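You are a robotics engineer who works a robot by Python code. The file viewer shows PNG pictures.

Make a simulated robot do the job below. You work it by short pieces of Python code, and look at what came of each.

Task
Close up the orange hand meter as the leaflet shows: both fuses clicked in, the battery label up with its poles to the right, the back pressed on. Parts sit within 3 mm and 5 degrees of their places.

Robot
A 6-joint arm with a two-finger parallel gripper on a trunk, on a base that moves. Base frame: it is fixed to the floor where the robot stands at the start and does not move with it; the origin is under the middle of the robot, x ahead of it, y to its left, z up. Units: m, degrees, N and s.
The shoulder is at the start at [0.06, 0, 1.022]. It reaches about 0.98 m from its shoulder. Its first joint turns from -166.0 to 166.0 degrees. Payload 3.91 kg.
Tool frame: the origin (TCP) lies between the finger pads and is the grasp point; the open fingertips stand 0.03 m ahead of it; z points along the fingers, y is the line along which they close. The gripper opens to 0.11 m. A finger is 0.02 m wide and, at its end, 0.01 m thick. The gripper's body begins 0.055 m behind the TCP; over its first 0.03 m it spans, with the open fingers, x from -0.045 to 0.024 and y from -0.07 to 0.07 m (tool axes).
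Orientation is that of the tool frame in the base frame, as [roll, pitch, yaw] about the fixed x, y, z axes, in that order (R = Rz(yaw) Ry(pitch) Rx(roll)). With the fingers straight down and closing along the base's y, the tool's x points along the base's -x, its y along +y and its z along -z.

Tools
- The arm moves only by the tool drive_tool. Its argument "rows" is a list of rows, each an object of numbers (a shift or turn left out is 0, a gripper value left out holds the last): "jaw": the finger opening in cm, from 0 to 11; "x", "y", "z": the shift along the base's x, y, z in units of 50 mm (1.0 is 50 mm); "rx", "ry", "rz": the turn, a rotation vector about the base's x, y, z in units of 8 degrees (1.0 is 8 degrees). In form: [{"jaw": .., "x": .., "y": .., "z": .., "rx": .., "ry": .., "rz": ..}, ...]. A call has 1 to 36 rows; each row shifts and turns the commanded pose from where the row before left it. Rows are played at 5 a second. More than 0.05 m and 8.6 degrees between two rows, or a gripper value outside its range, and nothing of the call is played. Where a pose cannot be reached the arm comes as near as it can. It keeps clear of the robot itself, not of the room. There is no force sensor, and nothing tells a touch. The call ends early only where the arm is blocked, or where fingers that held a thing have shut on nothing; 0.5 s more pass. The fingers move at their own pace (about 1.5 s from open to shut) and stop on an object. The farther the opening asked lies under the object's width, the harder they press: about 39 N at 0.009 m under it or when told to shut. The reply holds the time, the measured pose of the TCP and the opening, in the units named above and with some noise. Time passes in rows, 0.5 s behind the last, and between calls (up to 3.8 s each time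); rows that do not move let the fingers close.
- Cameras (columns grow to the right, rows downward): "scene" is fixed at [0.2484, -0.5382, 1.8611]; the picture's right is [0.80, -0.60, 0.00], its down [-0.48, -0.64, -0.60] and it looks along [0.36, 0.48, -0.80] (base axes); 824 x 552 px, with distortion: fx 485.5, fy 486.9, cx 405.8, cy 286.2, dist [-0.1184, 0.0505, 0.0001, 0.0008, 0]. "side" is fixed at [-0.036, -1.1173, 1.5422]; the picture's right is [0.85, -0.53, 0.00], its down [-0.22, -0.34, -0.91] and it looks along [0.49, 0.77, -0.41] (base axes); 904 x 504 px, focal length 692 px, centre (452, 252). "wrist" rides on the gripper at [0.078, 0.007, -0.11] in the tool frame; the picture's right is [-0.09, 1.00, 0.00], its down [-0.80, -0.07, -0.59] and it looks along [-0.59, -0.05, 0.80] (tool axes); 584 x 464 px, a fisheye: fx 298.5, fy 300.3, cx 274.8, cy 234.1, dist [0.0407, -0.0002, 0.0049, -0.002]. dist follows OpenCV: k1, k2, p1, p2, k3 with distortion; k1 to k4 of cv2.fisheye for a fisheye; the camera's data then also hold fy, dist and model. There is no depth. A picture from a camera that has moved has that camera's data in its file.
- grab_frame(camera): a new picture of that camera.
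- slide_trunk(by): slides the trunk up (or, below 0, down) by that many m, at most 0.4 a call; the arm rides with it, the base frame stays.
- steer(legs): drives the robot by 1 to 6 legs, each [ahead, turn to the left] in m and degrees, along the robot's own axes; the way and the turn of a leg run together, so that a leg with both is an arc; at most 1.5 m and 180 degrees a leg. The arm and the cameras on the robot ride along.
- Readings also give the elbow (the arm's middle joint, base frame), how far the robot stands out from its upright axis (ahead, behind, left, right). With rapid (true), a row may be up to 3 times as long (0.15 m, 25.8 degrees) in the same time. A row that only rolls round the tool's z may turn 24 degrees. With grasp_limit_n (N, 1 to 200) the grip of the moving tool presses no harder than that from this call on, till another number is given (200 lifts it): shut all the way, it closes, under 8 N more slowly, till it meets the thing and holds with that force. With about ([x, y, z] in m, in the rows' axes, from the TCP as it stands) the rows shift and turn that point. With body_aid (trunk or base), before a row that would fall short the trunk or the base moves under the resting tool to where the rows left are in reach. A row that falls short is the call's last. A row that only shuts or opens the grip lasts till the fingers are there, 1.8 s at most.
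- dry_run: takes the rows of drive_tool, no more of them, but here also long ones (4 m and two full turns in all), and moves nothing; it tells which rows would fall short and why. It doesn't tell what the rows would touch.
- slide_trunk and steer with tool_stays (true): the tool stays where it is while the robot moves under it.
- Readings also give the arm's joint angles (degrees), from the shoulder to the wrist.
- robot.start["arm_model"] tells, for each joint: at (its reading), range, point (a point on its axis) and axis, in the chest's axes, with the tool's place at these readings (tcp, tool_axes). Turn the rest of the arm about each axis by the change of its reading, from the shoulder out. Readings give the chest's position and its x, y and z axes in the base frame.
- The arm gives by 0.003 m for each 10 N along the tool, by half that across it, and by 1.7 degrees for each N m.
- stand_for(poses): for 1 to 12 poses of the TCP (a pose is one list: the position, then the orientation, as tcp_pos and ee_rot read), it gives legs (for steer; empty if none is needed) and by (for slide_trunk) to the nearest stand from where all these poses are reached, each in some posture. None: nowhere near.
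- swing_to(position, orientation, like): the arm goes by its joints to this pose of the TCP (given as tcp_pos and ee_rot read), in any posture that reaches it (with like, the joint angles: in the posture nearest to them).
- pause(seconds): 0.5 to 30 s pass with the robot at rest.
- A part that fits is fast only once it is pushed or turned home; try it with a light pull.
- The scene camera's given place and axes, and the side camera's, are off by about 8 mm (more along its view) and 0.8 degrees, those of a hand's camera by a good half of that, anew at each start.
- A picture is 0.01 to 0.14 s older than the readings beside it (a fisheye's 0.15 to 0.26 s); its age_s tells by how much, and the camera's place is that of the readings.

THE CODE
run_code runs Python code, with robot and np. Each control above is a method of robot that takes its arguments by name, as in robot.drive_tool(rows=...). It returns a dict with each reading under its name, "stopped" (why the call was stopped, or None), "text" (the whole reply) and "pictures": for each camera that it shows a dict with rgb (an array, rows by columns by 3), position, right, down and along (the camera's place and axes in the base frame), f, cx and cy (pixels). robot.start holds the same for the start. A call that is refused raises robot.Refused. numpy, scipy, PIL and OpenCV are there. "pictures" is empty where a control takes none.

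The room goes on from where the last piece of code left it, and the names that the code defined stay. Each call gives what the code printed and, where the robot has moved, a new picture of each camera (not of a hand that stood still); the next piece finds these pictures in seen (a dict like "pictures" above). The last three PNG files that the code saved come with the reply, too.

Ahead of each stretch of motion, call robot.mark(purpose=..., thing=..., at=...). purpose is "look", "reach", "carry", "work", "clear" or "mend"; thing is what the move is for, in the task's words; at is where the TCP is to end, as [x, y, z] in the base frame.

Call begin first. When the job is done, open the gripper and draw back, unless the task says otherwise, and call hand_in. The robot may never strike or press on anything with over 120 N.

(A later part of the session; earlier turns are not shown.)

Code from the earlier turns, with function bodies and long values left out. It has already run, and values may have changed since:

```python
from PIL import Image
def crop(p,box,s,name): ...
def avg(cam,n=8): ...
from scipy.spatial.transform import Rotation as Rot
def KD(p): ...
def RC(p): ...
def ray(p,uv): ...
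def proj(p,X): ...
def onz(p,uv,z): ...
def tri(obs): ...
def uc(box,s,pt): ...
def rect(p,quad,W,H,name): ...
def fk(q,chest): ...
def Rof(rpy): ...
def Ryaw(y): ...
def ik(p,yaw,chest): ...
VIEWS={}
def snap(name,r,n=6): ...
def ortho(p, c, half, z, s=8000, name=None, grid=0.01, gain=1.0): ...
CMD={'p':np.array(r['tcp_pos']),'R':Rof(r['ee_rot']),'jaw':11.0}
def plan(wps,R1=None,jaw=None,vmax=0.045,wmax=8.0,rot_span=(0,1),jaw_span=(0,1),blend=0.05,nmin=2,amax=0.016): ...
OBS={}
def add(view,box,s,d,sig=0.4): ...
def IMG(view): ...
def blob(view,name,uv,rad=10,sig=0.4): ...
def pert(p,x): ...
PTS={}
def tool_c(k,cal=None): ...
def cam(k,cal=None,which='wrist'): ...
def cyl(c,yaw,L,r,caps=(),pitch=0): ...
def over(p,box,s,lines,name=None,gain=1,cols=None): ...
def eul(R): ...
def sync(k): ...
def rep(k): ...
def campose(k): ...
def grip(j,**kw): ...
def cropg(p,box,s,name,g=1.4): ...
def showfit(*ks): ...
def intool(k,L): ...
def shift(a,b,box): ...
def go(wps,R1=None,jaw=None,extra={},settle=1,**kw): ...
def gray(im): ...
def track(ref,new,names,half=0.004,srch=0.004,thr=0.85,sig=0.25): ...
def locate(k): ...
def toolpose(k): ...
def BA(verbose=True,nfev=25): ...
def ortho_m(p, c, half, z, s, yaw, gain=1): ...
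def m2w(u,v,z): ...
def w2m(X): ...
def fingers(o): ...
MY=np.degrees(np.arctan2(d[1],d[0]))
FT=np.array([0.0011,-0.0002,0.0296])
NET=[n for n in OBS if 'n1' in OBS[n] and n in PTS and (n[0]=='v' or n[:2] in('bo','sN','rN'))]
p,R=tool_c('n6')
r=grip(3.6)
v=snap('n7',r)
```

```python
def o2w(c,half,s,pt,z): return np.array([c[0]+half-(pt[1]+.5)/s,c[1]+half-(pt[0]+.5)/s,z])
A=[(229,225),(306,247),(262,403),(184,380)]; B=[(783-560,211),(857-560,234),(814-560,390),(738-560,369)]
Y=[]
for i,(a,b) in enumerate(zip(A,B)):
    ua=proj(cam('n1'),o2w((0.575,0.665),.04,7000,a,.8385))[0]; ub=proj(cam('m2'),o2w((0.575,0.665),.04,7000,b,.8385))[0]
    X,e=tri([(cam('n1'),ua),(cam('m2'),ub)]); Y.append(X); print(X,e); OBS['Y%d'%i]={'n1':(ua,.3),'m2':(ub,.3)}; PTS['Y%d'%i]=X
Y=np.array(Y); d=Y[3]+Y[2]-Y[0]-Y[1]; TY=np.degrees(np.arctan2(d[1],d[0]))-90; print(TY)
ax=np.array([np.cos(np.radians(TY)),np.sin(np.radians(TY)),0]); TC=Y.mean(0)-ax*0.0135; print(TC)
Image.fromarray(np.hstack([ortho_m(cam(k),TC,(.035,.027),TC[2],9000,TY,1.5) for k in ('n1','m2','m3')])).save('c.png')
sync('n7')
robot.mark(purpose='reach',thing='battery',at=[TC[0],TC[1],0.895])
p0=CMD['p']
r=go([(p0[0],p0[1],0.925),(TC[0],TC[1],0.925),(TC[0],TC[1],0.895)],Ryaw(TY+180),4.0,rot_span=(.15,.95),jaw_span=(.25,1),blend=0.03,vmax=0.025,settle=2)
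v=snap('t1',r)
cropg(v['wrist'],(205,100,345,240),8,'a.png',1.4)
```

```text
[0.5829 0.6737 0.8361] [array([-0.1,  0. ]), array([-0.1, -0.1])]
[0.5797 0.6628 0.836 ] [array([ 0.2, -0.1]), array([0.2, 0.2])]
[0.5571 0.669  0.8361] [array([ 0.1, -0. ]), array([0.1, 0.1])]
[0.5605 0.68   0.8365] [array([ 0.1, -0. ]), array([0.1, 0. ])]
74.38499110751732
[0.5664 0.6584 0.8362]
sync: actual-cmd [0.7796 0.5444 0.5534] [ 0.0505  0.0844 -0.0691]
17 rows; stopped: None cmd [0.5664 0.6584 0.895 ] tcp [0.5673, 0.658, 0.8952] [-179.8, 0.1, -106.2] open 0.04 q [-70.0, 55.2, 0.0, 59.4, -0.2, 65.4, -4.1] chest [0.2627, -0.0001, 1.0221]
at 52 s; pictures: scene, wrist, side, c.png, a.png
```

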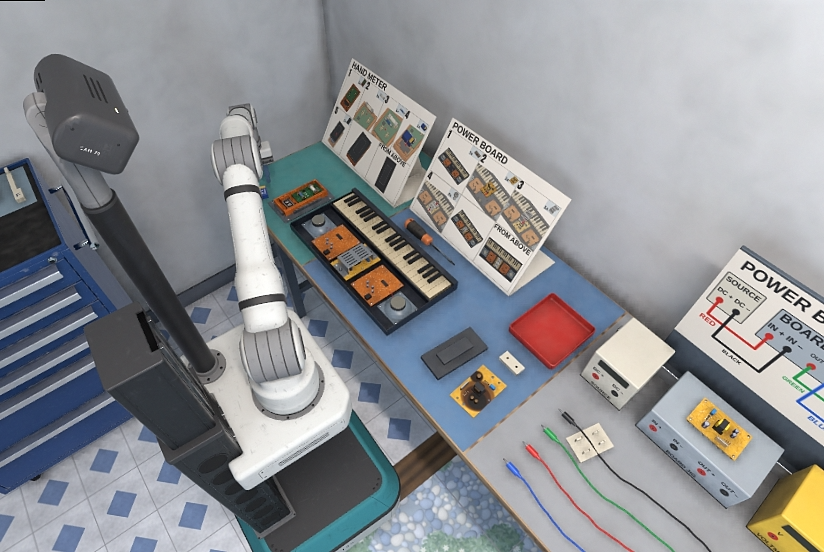

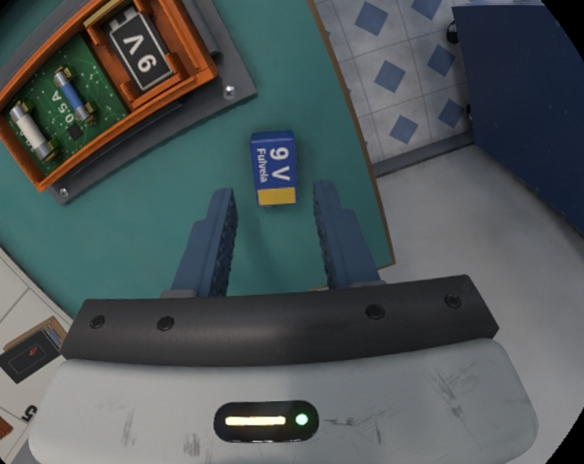

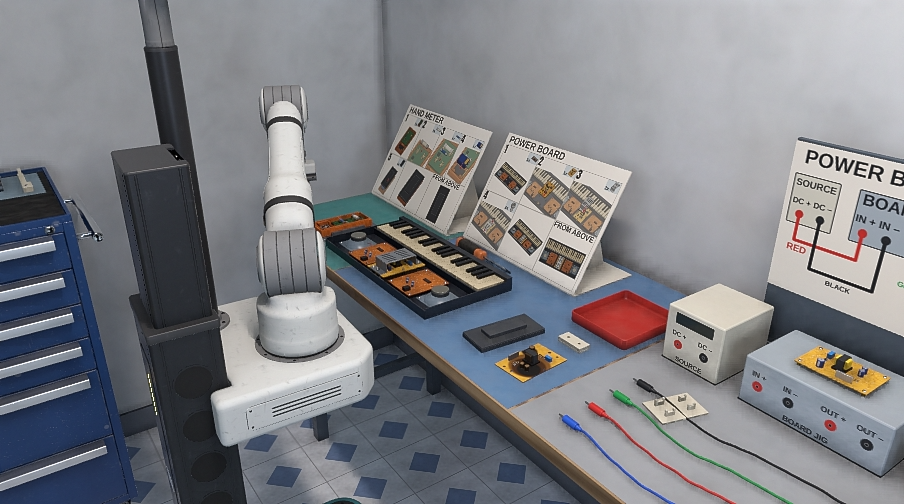

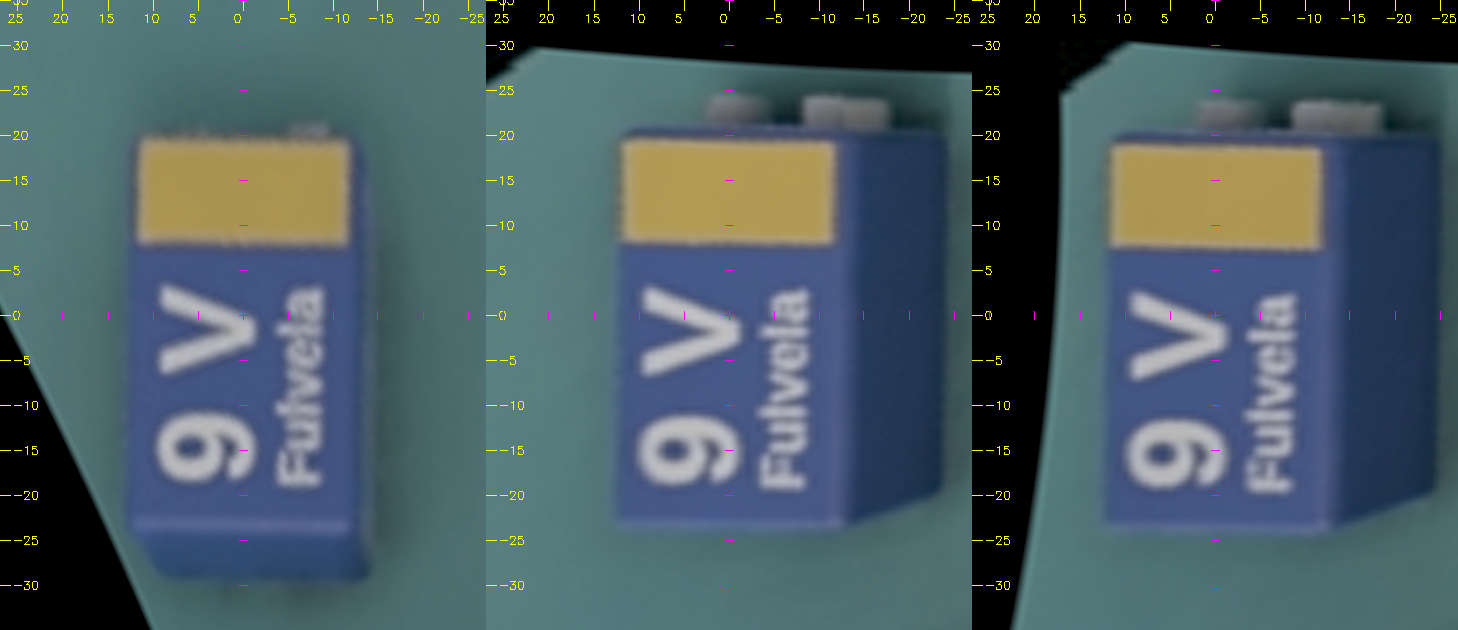

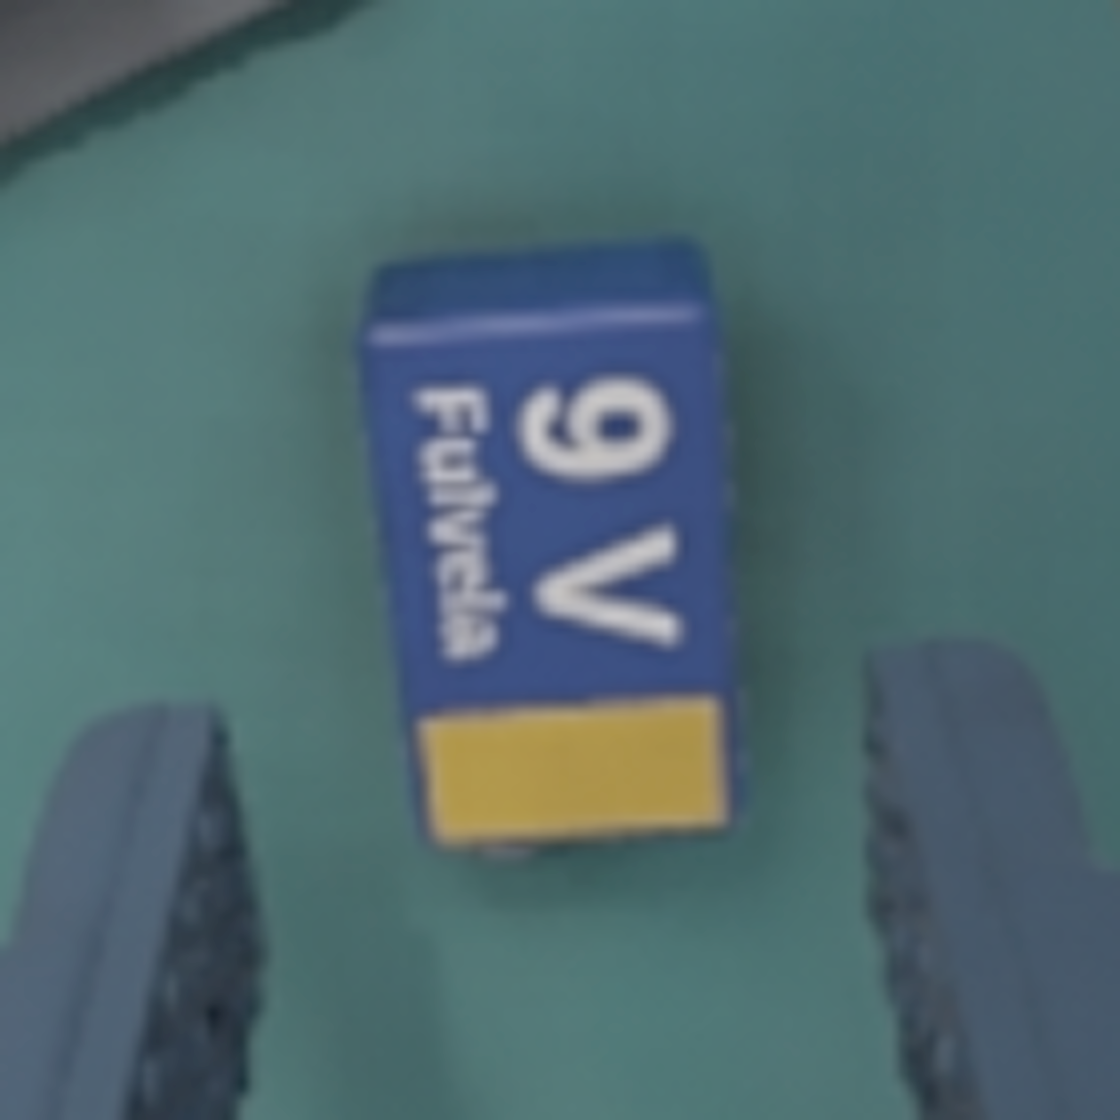

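```python
add('t1',(205,100),8,dict(Y0=(437,845),Y1=(418,718),Y2=(721,695),Y3=(727,822)),0.3)
c=cam('t1')
for n in ('Y0','Y1','Y2','Y3'): print(n,*tri([(cam(k),OBS[n][k][0]) for k in OBS[n]]))
track('m2','t1',['sNL','sFL','pNL'],thr=0.6)
track('n1','t1',[n for n in NET if n[0]!='s'],thr=0.7)
locate('t1')
for n in ('Y0','Y1','Y2','Y3'):
    X,e=tri([(cam(k),OBS[n][k][0]) for k in OBS[n]]); print(n,X,e); PTS[n]=X
Y=onz(cam('t1'),[OBS['Y%d'%i]['t1'][0] for i in range(4)],np.mean([PTS['Y%d'%i][2] for i in range(4)]))
TC=Y.mean(0)-ax*0.0135; print(TC)
Image.fromarray(ortho_m(cam('t1'),TC,(.04,.03),TC[2],11000,TY,1.5)).save('a.png')
cropg(VIEWS['t1']['wrist'],(0,40,140,200),7,'b.png',1.5)
```

```text
Y0 [0.5835 0.6733 0.837 ] [array([0.1, 1. ]), array([-0.2,  0.2]), array([ 0.7, -0.4])]
Y1 [0.5803 0.6624 0.8369] [array([0.3, 1. ]), array([0.2, 0.6]), array([ 1. , -0.2])]
Y2 [0.5577 0.6688 0.8369] [array([0.4, 0.9]), array([0. , 0.3]), array([ 0.7, -0.5])]
Y3 [0.5611 0.6797 0.8373] [array([0.2, 0.8]), array([-0. ,  0.3]), array([ 0.7, -0.3])]
tracked 0 shift mm [-0.0985  0.4087  0.    ]
tracked 10 shift mm [1.2836 0.6485 0.    ]
rms px 0.40936126486459906
t1 fit [0.5664 0.6573 0.8956] [-179.954     0.0426 -106.1332] read [0.5675 0.6579 0.8952] [-179.7884    0.0458 -106.1313] cam [0.568  0.6577 0.8953] [-179.7769   -0.0084 -106.0625]
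Y0 [0.583  0.6736 0.8361] [array([-0.1,  0.1]), array([-0.,  0.]), array([0.1, 0.1])]
Y1 [0.5798 0.6626 0.8361] [array([0. , 0.1]), array([0.3, 0.4]), array([0.4, 0.3])]
Y2 [0.5571 0.669  0.8361] [array([ 0.2, -0. ]), array([0.1, 0.1]), array([-0., -0.])]
Y3 [0.5604 0.68   0.8364] [array([-0. , -0.1]), array([0.1, 0.1]), array([-0. ,  0.1])]
[0.5665 0.6582 0.8362]
at 52 s; pictures: a.png, b.png
```

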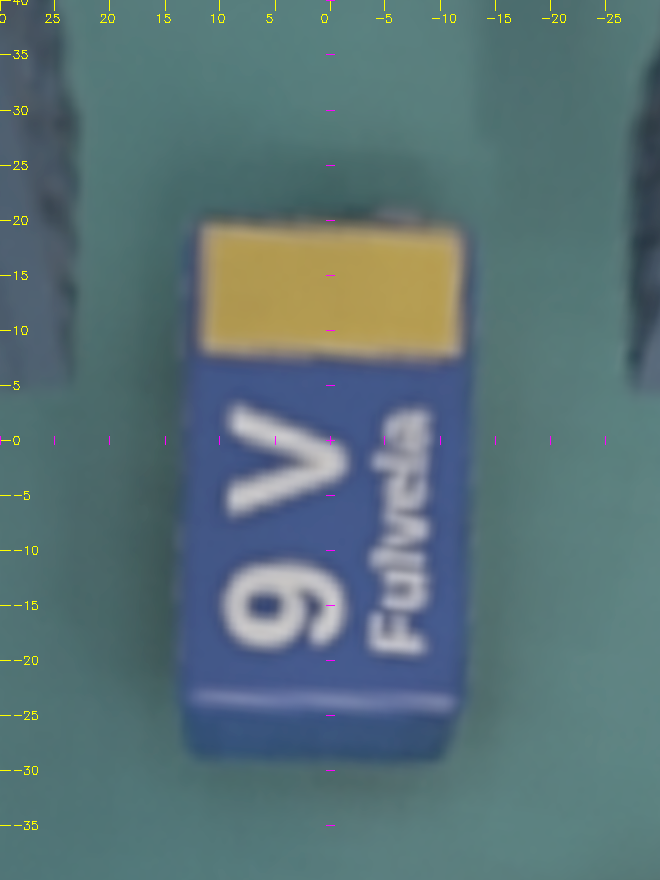

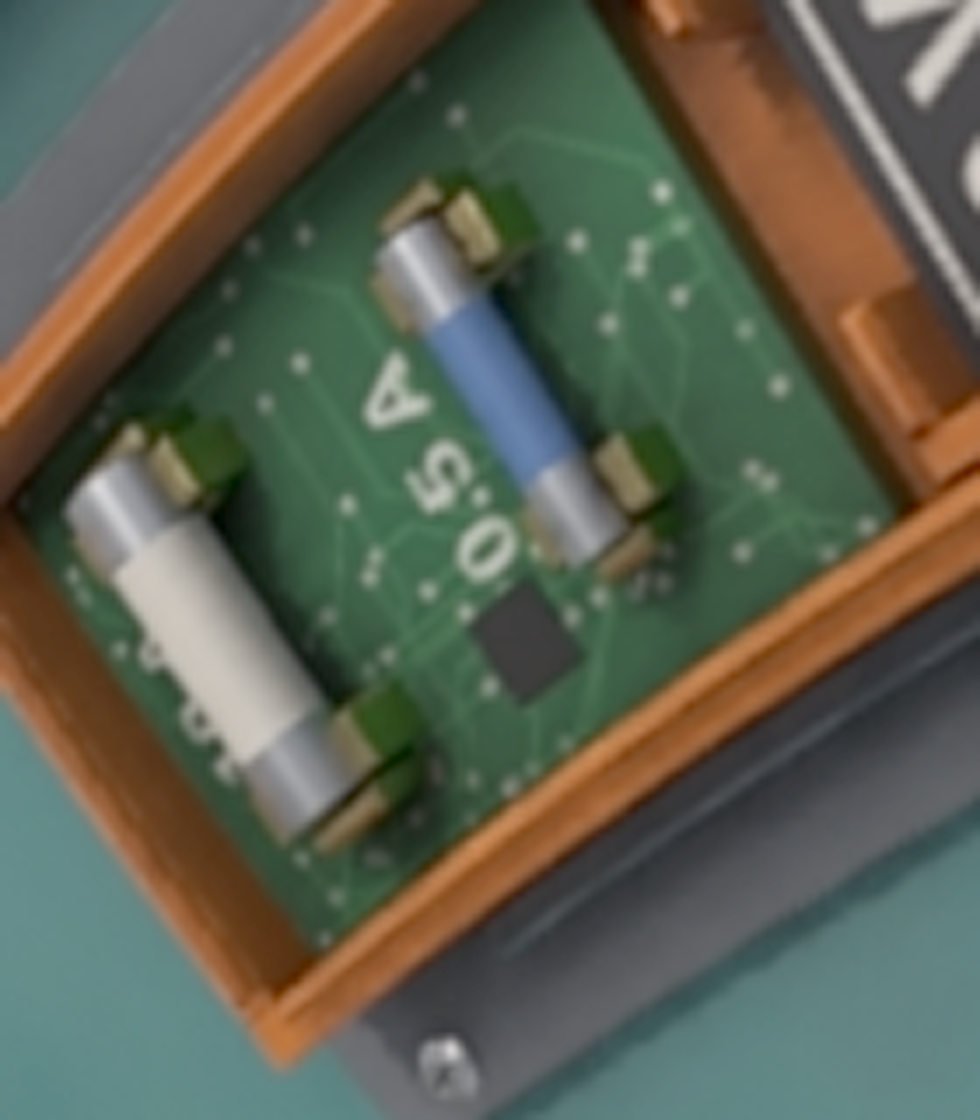

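```python
X,e=tri([(cam('n1'),uc((225,125),9,(501,894))),(cam('m7'),uc((240,143),10,(338,604))),(cam('t1'),uc((0,40),7,(221,638)))]); print('white seated',w2m(X)*1000,e)
X,e=tri([(cam('n4'),uc((215,150),8,(473,382))),(cam('t1'),uc((0,40),7,(506,393)))]); print('blue seated',w2m(X)*1000,e)
TY=73.6
sync('t1')
robot.mark(purpose='reach',thing='battery',at=[TC[0],TC[1],0.8567])
r=go([(TC[0],TC[1],0.8567)],Ryaw(TY+180),vmax=0.015,settle=0)
r=grip(0,grasp_limit_n=35)
v=snap('t2',r)
track('t1','t2',[n for n in NET if n[0]!='s'],thr=0.7); locate('t2')
cropg(v['wrist'],(205,130,345,270),8,'a.png',1.5)
Image.fromarray(ortho_m(cam('t2'),TC,(.04,.03),TC[2],11000,TY,1.5)).save('b.png')
```

```text
white seated [ 45.8363  -1.1296 842.7927] [array([-0. , -0.5]), array([0.4, 0.6]), array([0.2, 0.5])]
blue seated [  2.982    0.1469 841.998 ] [array([-0.1, -0.1]), array([-0. ,  0.1])]
sync: actual-cmd [-0.0606 -1.0145  0.562 ] [ 0.0284 -0.0559 -0.5182]
4 rows; stopped: None cmd [0.5665 0.6582 0.8567] tcp [0.5661, 0.6608, 0.8546] [-179.8, 0.0, -106.2] open 0.04 q [-70.1, 57.9, 0.0, 60.2, -0.2, 61.8, -4.0] chest [0.2626, 0.0, 1.0221]
grip None 0.0006 [0.5658, 0.6604, 0.8545] [-179.8, 0.0, -106.2]
tracked 8 shift mm [-0.1939  1.752   0.    ]
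rms px 0.35722393986972706
t2 fit [0.5665 0.6588 0.855 ] [-179.7894   -0.0083 -106.2321] read [0.5661 0.6605 0.855 ] [-179.7612   -0.0039 -106.1751] cam [0.5667 0.6608 0.8561] [-179.7225   -0.0078 -106.1503]
at 55 s; pictures: scene, wrist, side, a.png, b.png
```

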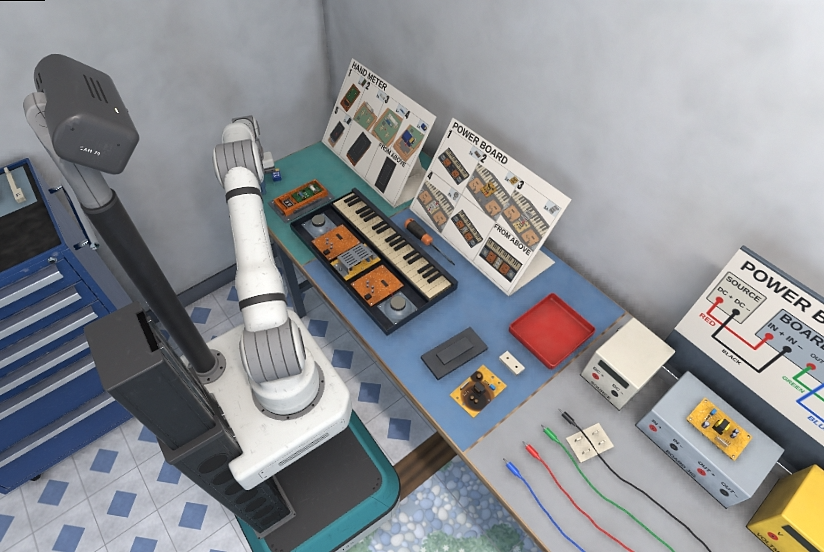

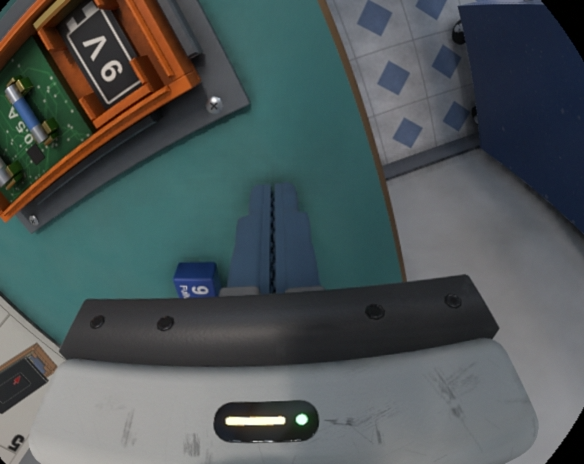

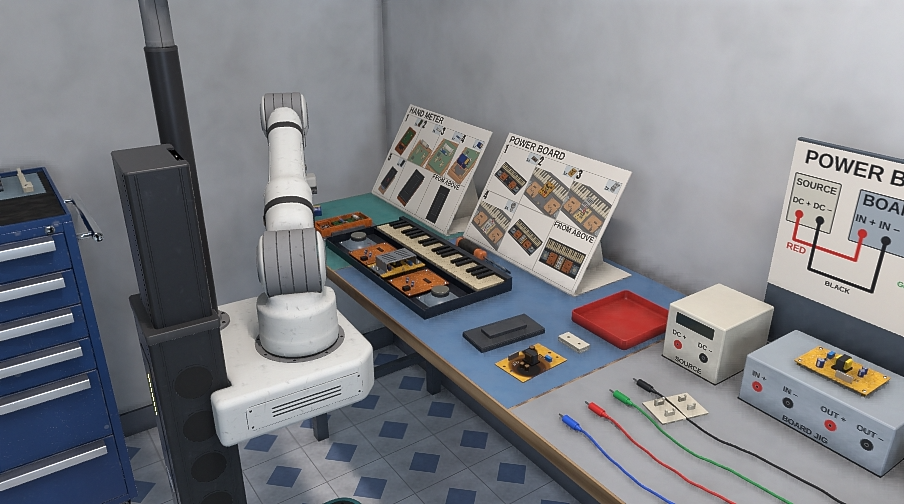

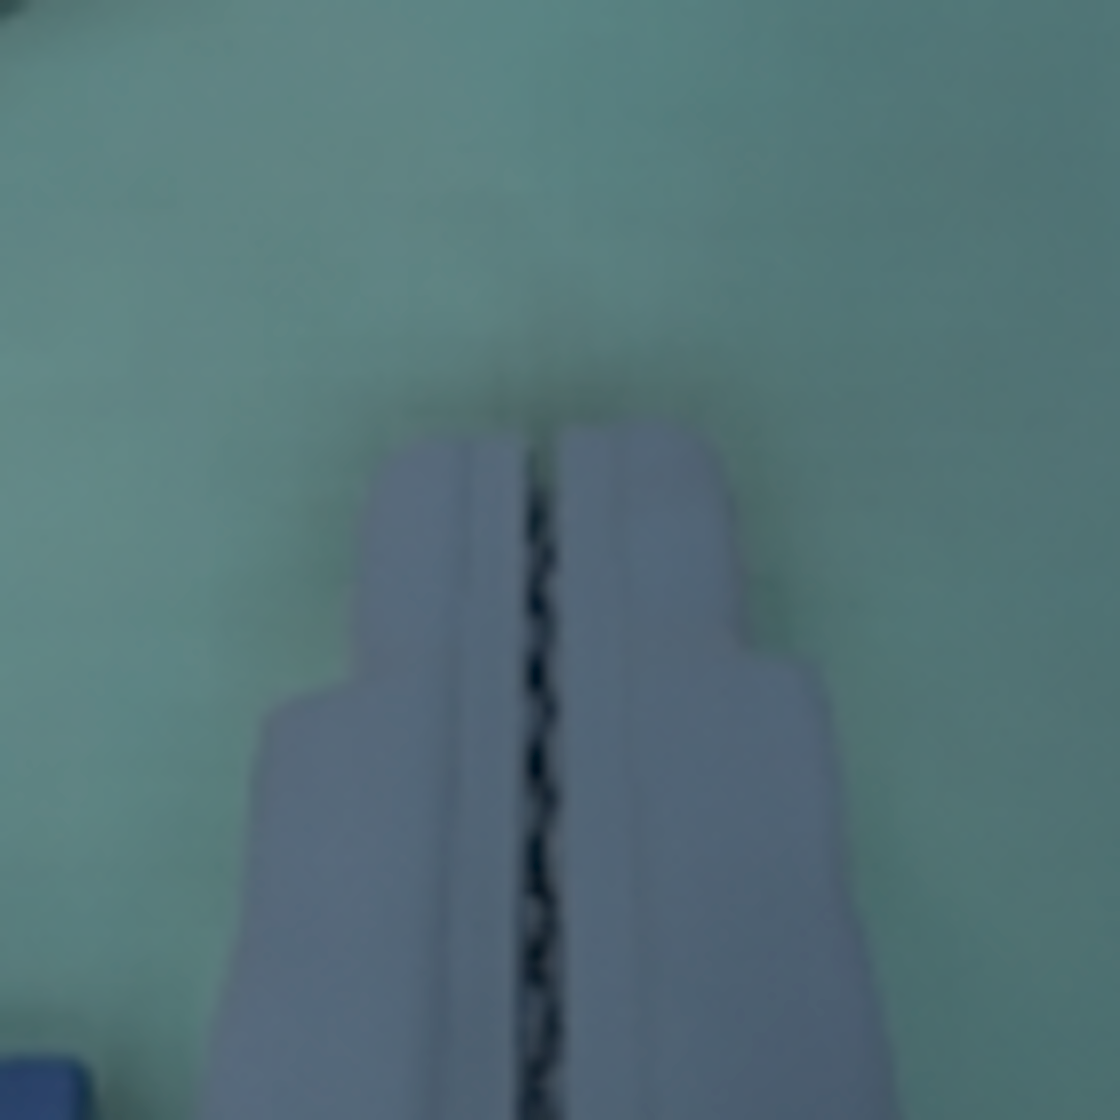

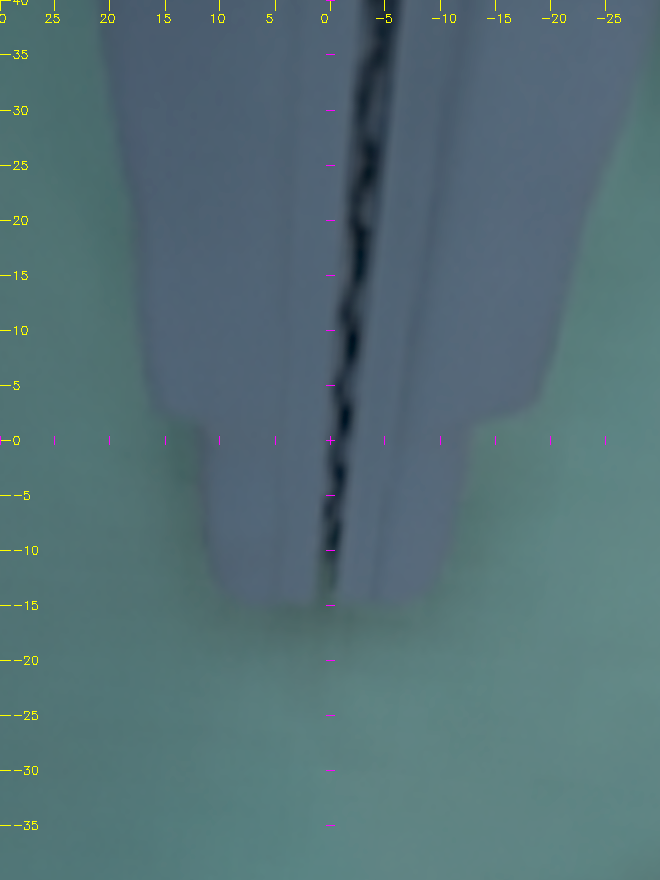

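```python
w=avg('wrist')[0]; s=avg('scene')[0]
print('still?',shift(VIEWS['t2']['wrist'],w,(165,255,222,297)),shift(VIEWS['t2']['scene'],s,(268,162,290,186)))
c=cam('t2'); c['rgb']=w['rgb']
ortho(c,(0.635,0.715),0.05,0.8362,s=9000,name='a.png',gain=1.5)
cs=cam('t2',which='scene'); cs['rgb']=s['rgb']
ortho(cs,(0.635,0.715),0.09,0.8362,s=5000,name='b.png',gain=1.3,grid=0.02)
crop(s,(240,135,330,215),11,'c.png')
```

```text
still? (1.0, array([-0.0038,  0.0074], dtype=float32)) (1.0, array([0.0047, 0.0039], dtype=float32))
at 55 s; pictures: a.png, b.png, c.png
```

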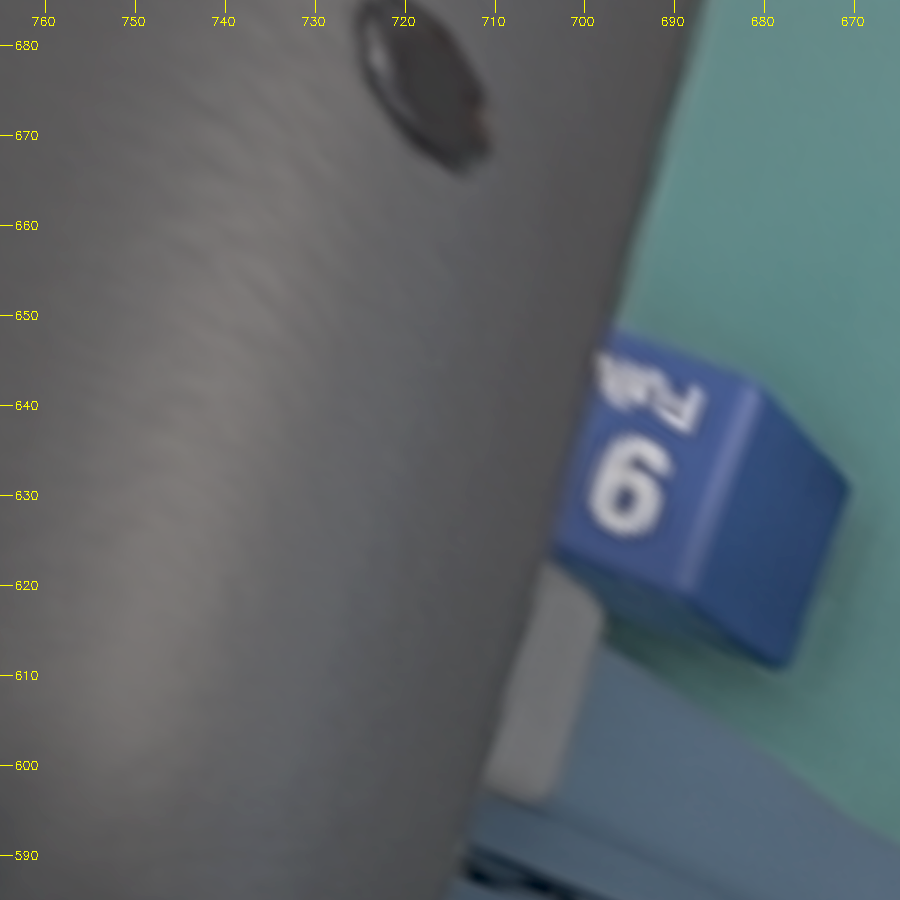

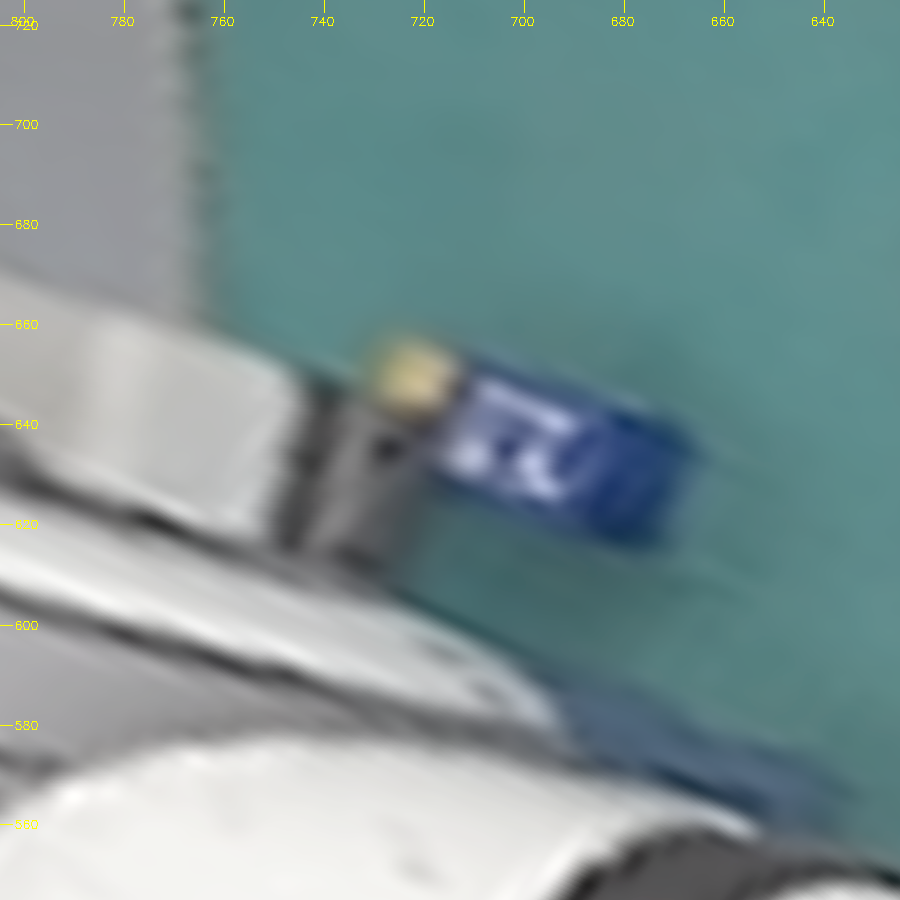

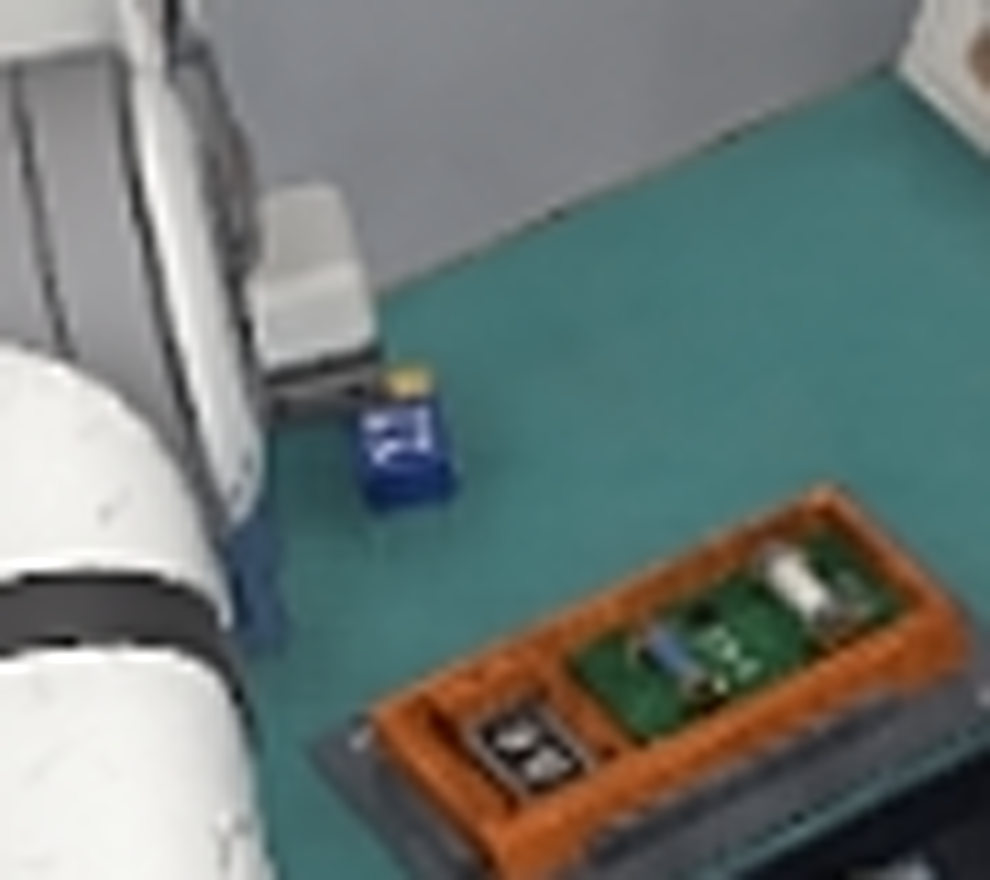

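```python
print('wall foot',onz(cam('t2'),[(430,168),(470,152)],0))
TC=np.array([0.6391,0.7070,0.8362]); TY=70.5
ch=np.array([0.262,0,1.0216])
for z in (0.857,0.89,0.91): print(ik(np.array([TC[0],TC[1],z]),TY+180,ch))
sync('t2'); p0=CMD['p']
wps=[(p0[0]+.003,p0[1]+.002,0.892),(TC[0],TC[1],0.89),(TC[0],TC[1],0.878)]
rows,_,_=plan(wps+[(TC[0],TC[1],0.857)],Ryaw(TY+180),4.4,vmax=0.02,blend=0.02); dr=robot.dry_run(rows=rows)['text']; print(dr)
if 'every row is in reach' in dr:
    robot.mark(purpose='mend',thing='battery',at=[TC[0],TC[1],0.878])
    r=go(wps,Ryaw(TY+180),4.4,vmax=0.02,blend=0.02,settle=2)
    v=snap('t3',r)
    cropg(v['wrist'],(205,110,345,250),8,'a.png',1.4)
    Image.fromarray(ortho_m(cam('t3'),TC,(.04,.03),TC[2],11000,TY,1.5)).save('b.png')
```

```text
wall foot [[ 0.1417  1.1787  0.    ]
 [-0.0378  1.1631 -0.    ]]
(array([-65.8,  81.6,  -0. ,  11.2,  -0. ,  87. ,  -4.7]), np.float64(0.01713))
(array([-65.8,  79.2,  -0. ,  11.2,  -0. ,  89.2,  -4.7]), np.float64(0.07385))
(array([-65.8,  77.7,   0. ,  11.2,  -0. ,  90.5,  -4.7]), np.float64(0.15751))
sync: actual-cmd [ 0.0062  0.5625 -1.7378] [-0.0671 -0.1998  0.1679]
would fall short: row 8 (row 8: the arm is stretched; short by 0.005 m and 0.0 degrees; the last pose is in reach with the trunk moved by 0.05 m; with body_aid the robot looks for a place from which the rows are in reach)
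at 55 s; pictures: scene, wrist, side
```

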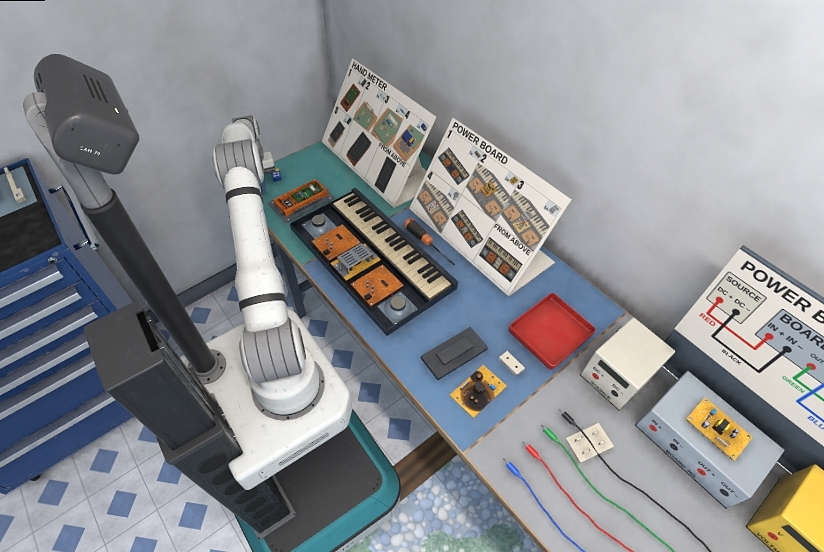

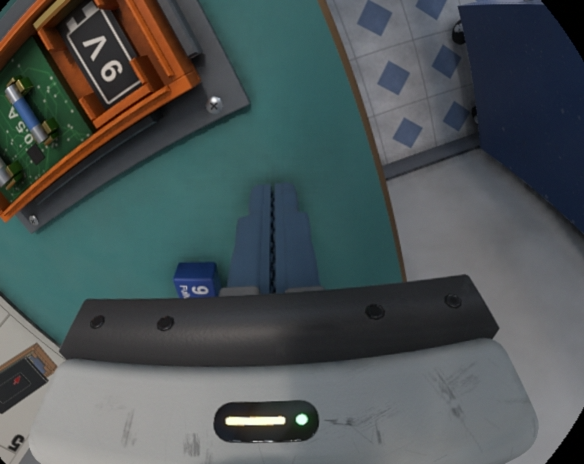

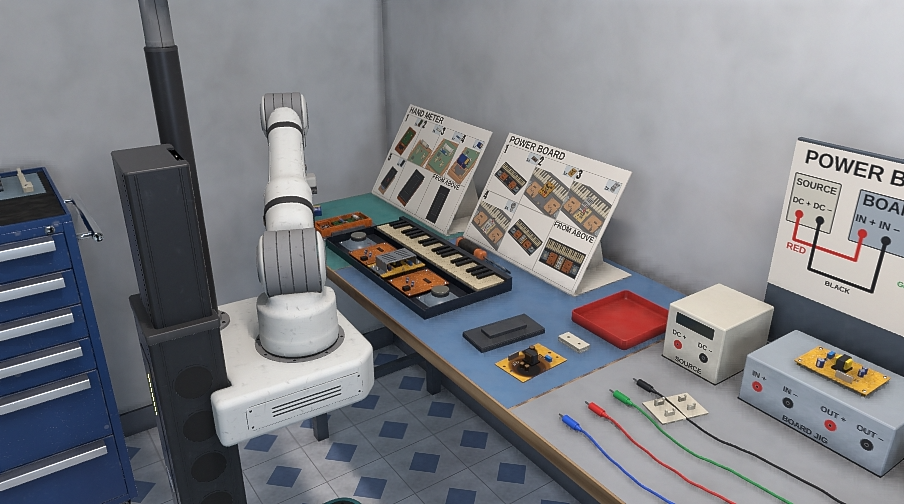

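```python
TILT=Rot.from_euler('y',-8,degrees=True).as_matrix()
Rt=Ryaw(TY+180)@TILT
G=TC-[0,0,0.0085]-Rt@[0,0,0.03]; print(G,eul(Rt))
wps=[(p0[0]+.003,p0[1]+.002,0.892),(G[0],G[1],0.892),(G[0],G[1],0.876)]
rows,_,_=plan(wps+[G],Rt,4.4,vmax=0.02,blend=0.02,rot_span=(.1,.6)); dr=robot.dry_run(rows=rows)['text']; print(dr)
if 'every row is in reach' in dr:
    robot.mark(purpose='mend',thing='battery',at=[G[0],G[1],0.876])
    r=go(wps,Rt,4.4,vmax=0.02,blend=0.02,rot_span=(.1,.7),settle=2)
    v=snap('t3',r)
    cropg(v['wrist'],(205,110,345,250),8,'a.png',1.4)
    Image.fromarray(ortho_m(cam('t3'),TC,(.04,.03),TC[2],11000,TY,1.5)).save('b.png')
```

```text
[0.6377 0.7031 0.8574] [-180.     8.  -109.5]
every row is in reach
12 rows; stopped: None cmd [0.6377 0.7031 0.876 ] tcp [0.6374, 0.7049, 0.8785] [179.8, 8.1, -109.3] open 0.0438 q [-66.0, 65.2, 0.0, 42.0, 1.0, 64.8, -5.4] chest [0.2626, 0.0, 1.0221]
at 57 s; pictures: scene, wrist, side, a.png, b.png
```

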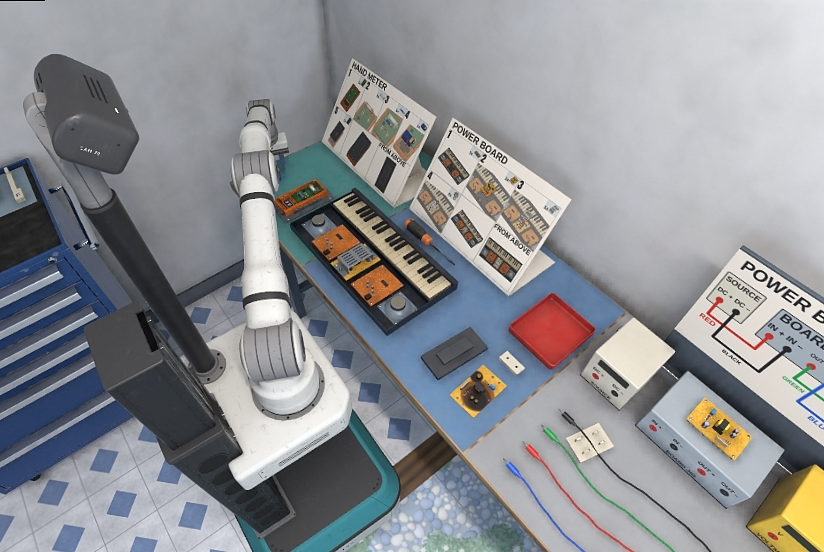

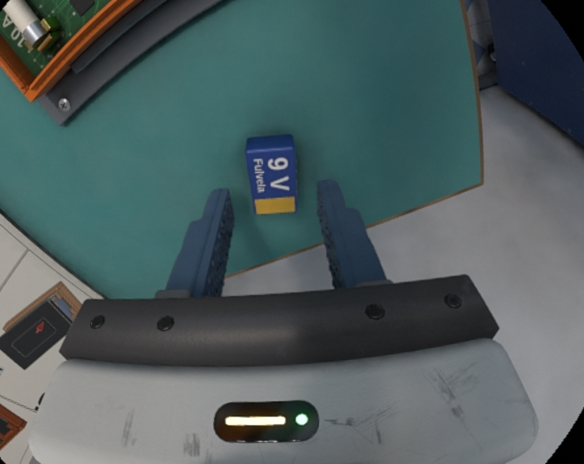

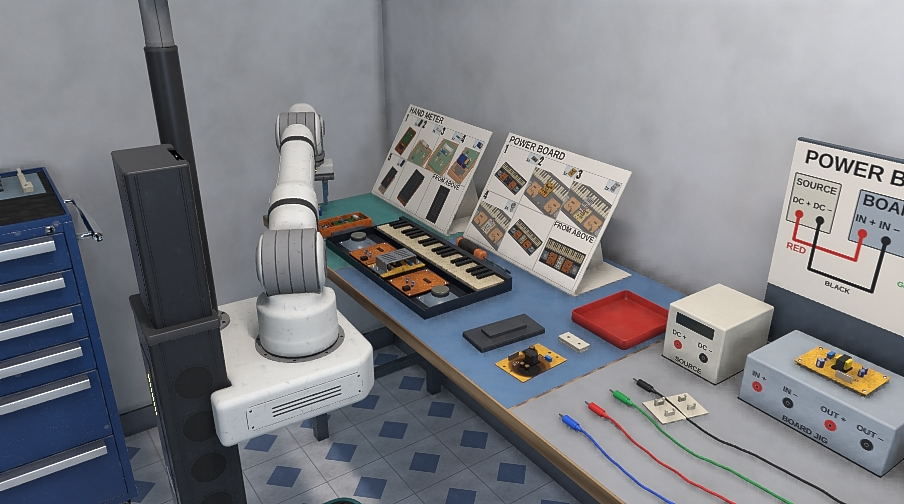

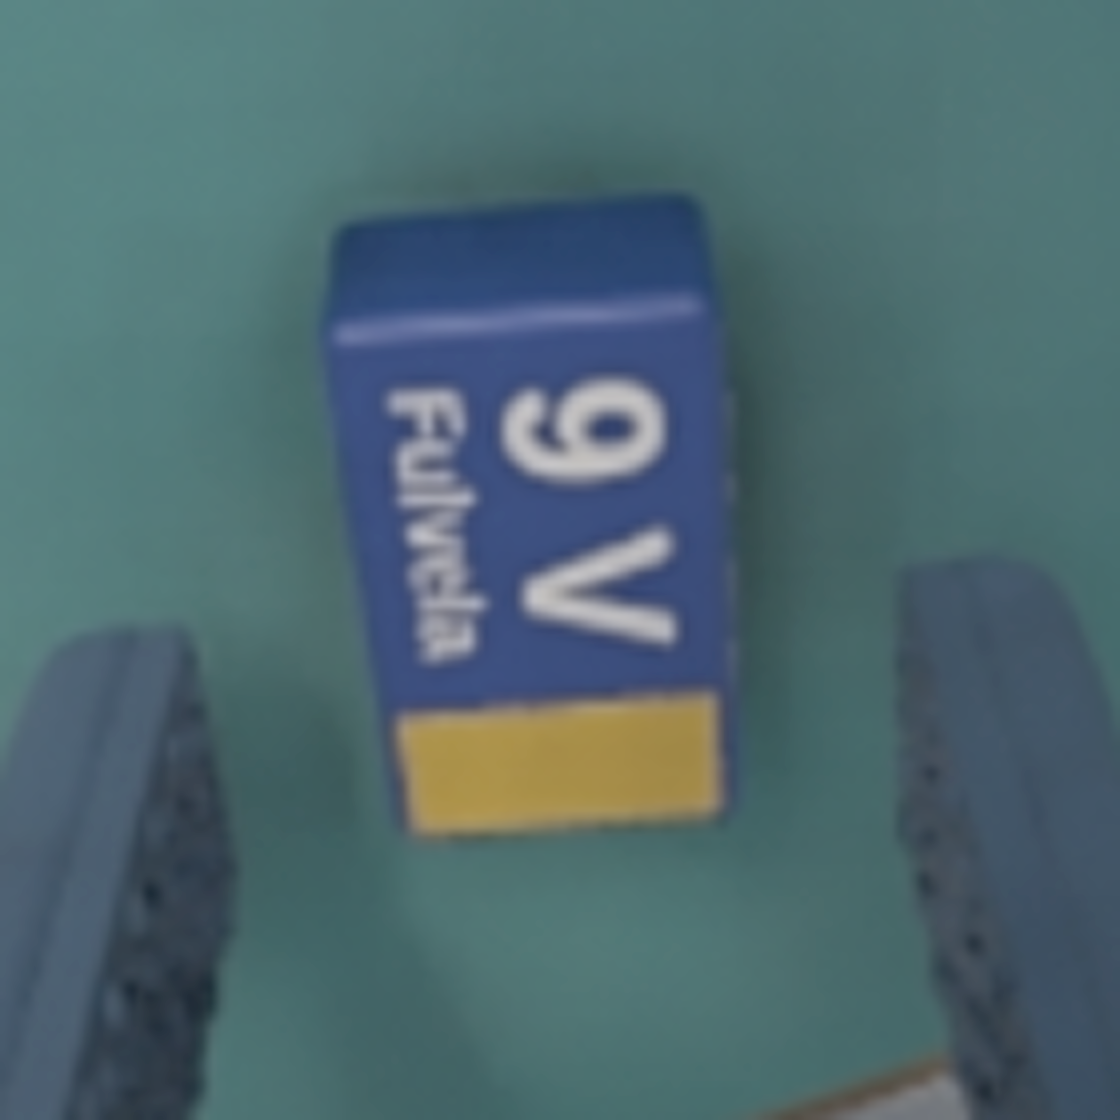

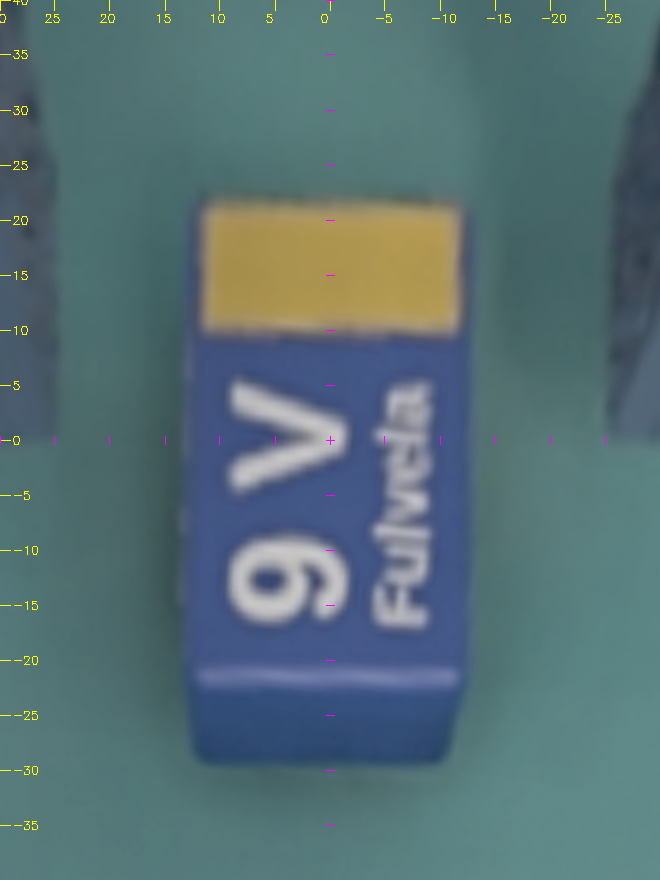

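```python
ax=np.array([np.cos(np.radians(TY)),np.sin(np.radians(TY)),0]); TC=TC+0.0019*ax
G=TC-[0,0,0.0085]-Rt@[0,0,0.03]
def yellow(w):
    im=w['rgb'].astype(int)[150:280,220:330]; m=(im[...,0]>im[...,2]+35)&(im[...,1]>im[...,2]+25)
    i,j=np.nonzero(m); return (len(i),np.array([j.mean()+220,i.mean()+150])) if len(i) else (0,None)
sync('t3')
robot.mark(purpose='reach',thing='battery',at=list(G))
r=go([G],Rt,vmax=0.012,settle=1)
v=snap('t4',r,3); n,uv=yellow(v['wrist']); print(n,uv)
if n>300:
    X=onz(cam('t4'),[uv],TC[2])[0]-0.0135*ax; print('battery now',X,TC)
    if np.linalg.norm(X-TC)<0.004:
        r=grip(0,grasp_limit_n=35); v=snap('t5',r)
        cropg(v['wrist'],(205,130,345,270),8,'a.png',1.5)
        Image.fromarray(np.hstack([ortho_m(cam(k),TC,(.04,.03),TC[2],11000,TY,1.5) for k in ('t4','t5')])).save('b.png')
```

```text
sync: actual-cmd [0.0541 1.485  2.6648] [0.1215 0.1235 0.2246]
3 rows; stopped: None cmd [0.6383 0.7049 0.8574] tcp [0.6369, 0.704, 0.8572] [179.9, 8.1, -109.8] open 0.0438 q [-66.0, 66.2, 0.0, 43.4, 0.9, 62.3, -4.9] chest [0.2626, -0.0002, 1.0221]
605 [275.2198 234.3967]
battery now [0.6404 0.7107 0.8362] [0.6397 0.7088 0.8362]
grip None 0.0255 [0.637, 0.7042, 0.8568] [179.8, 8.1, -109.8]
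at 59 s; pictures: scene, wrist, side, a.png, b.png
```

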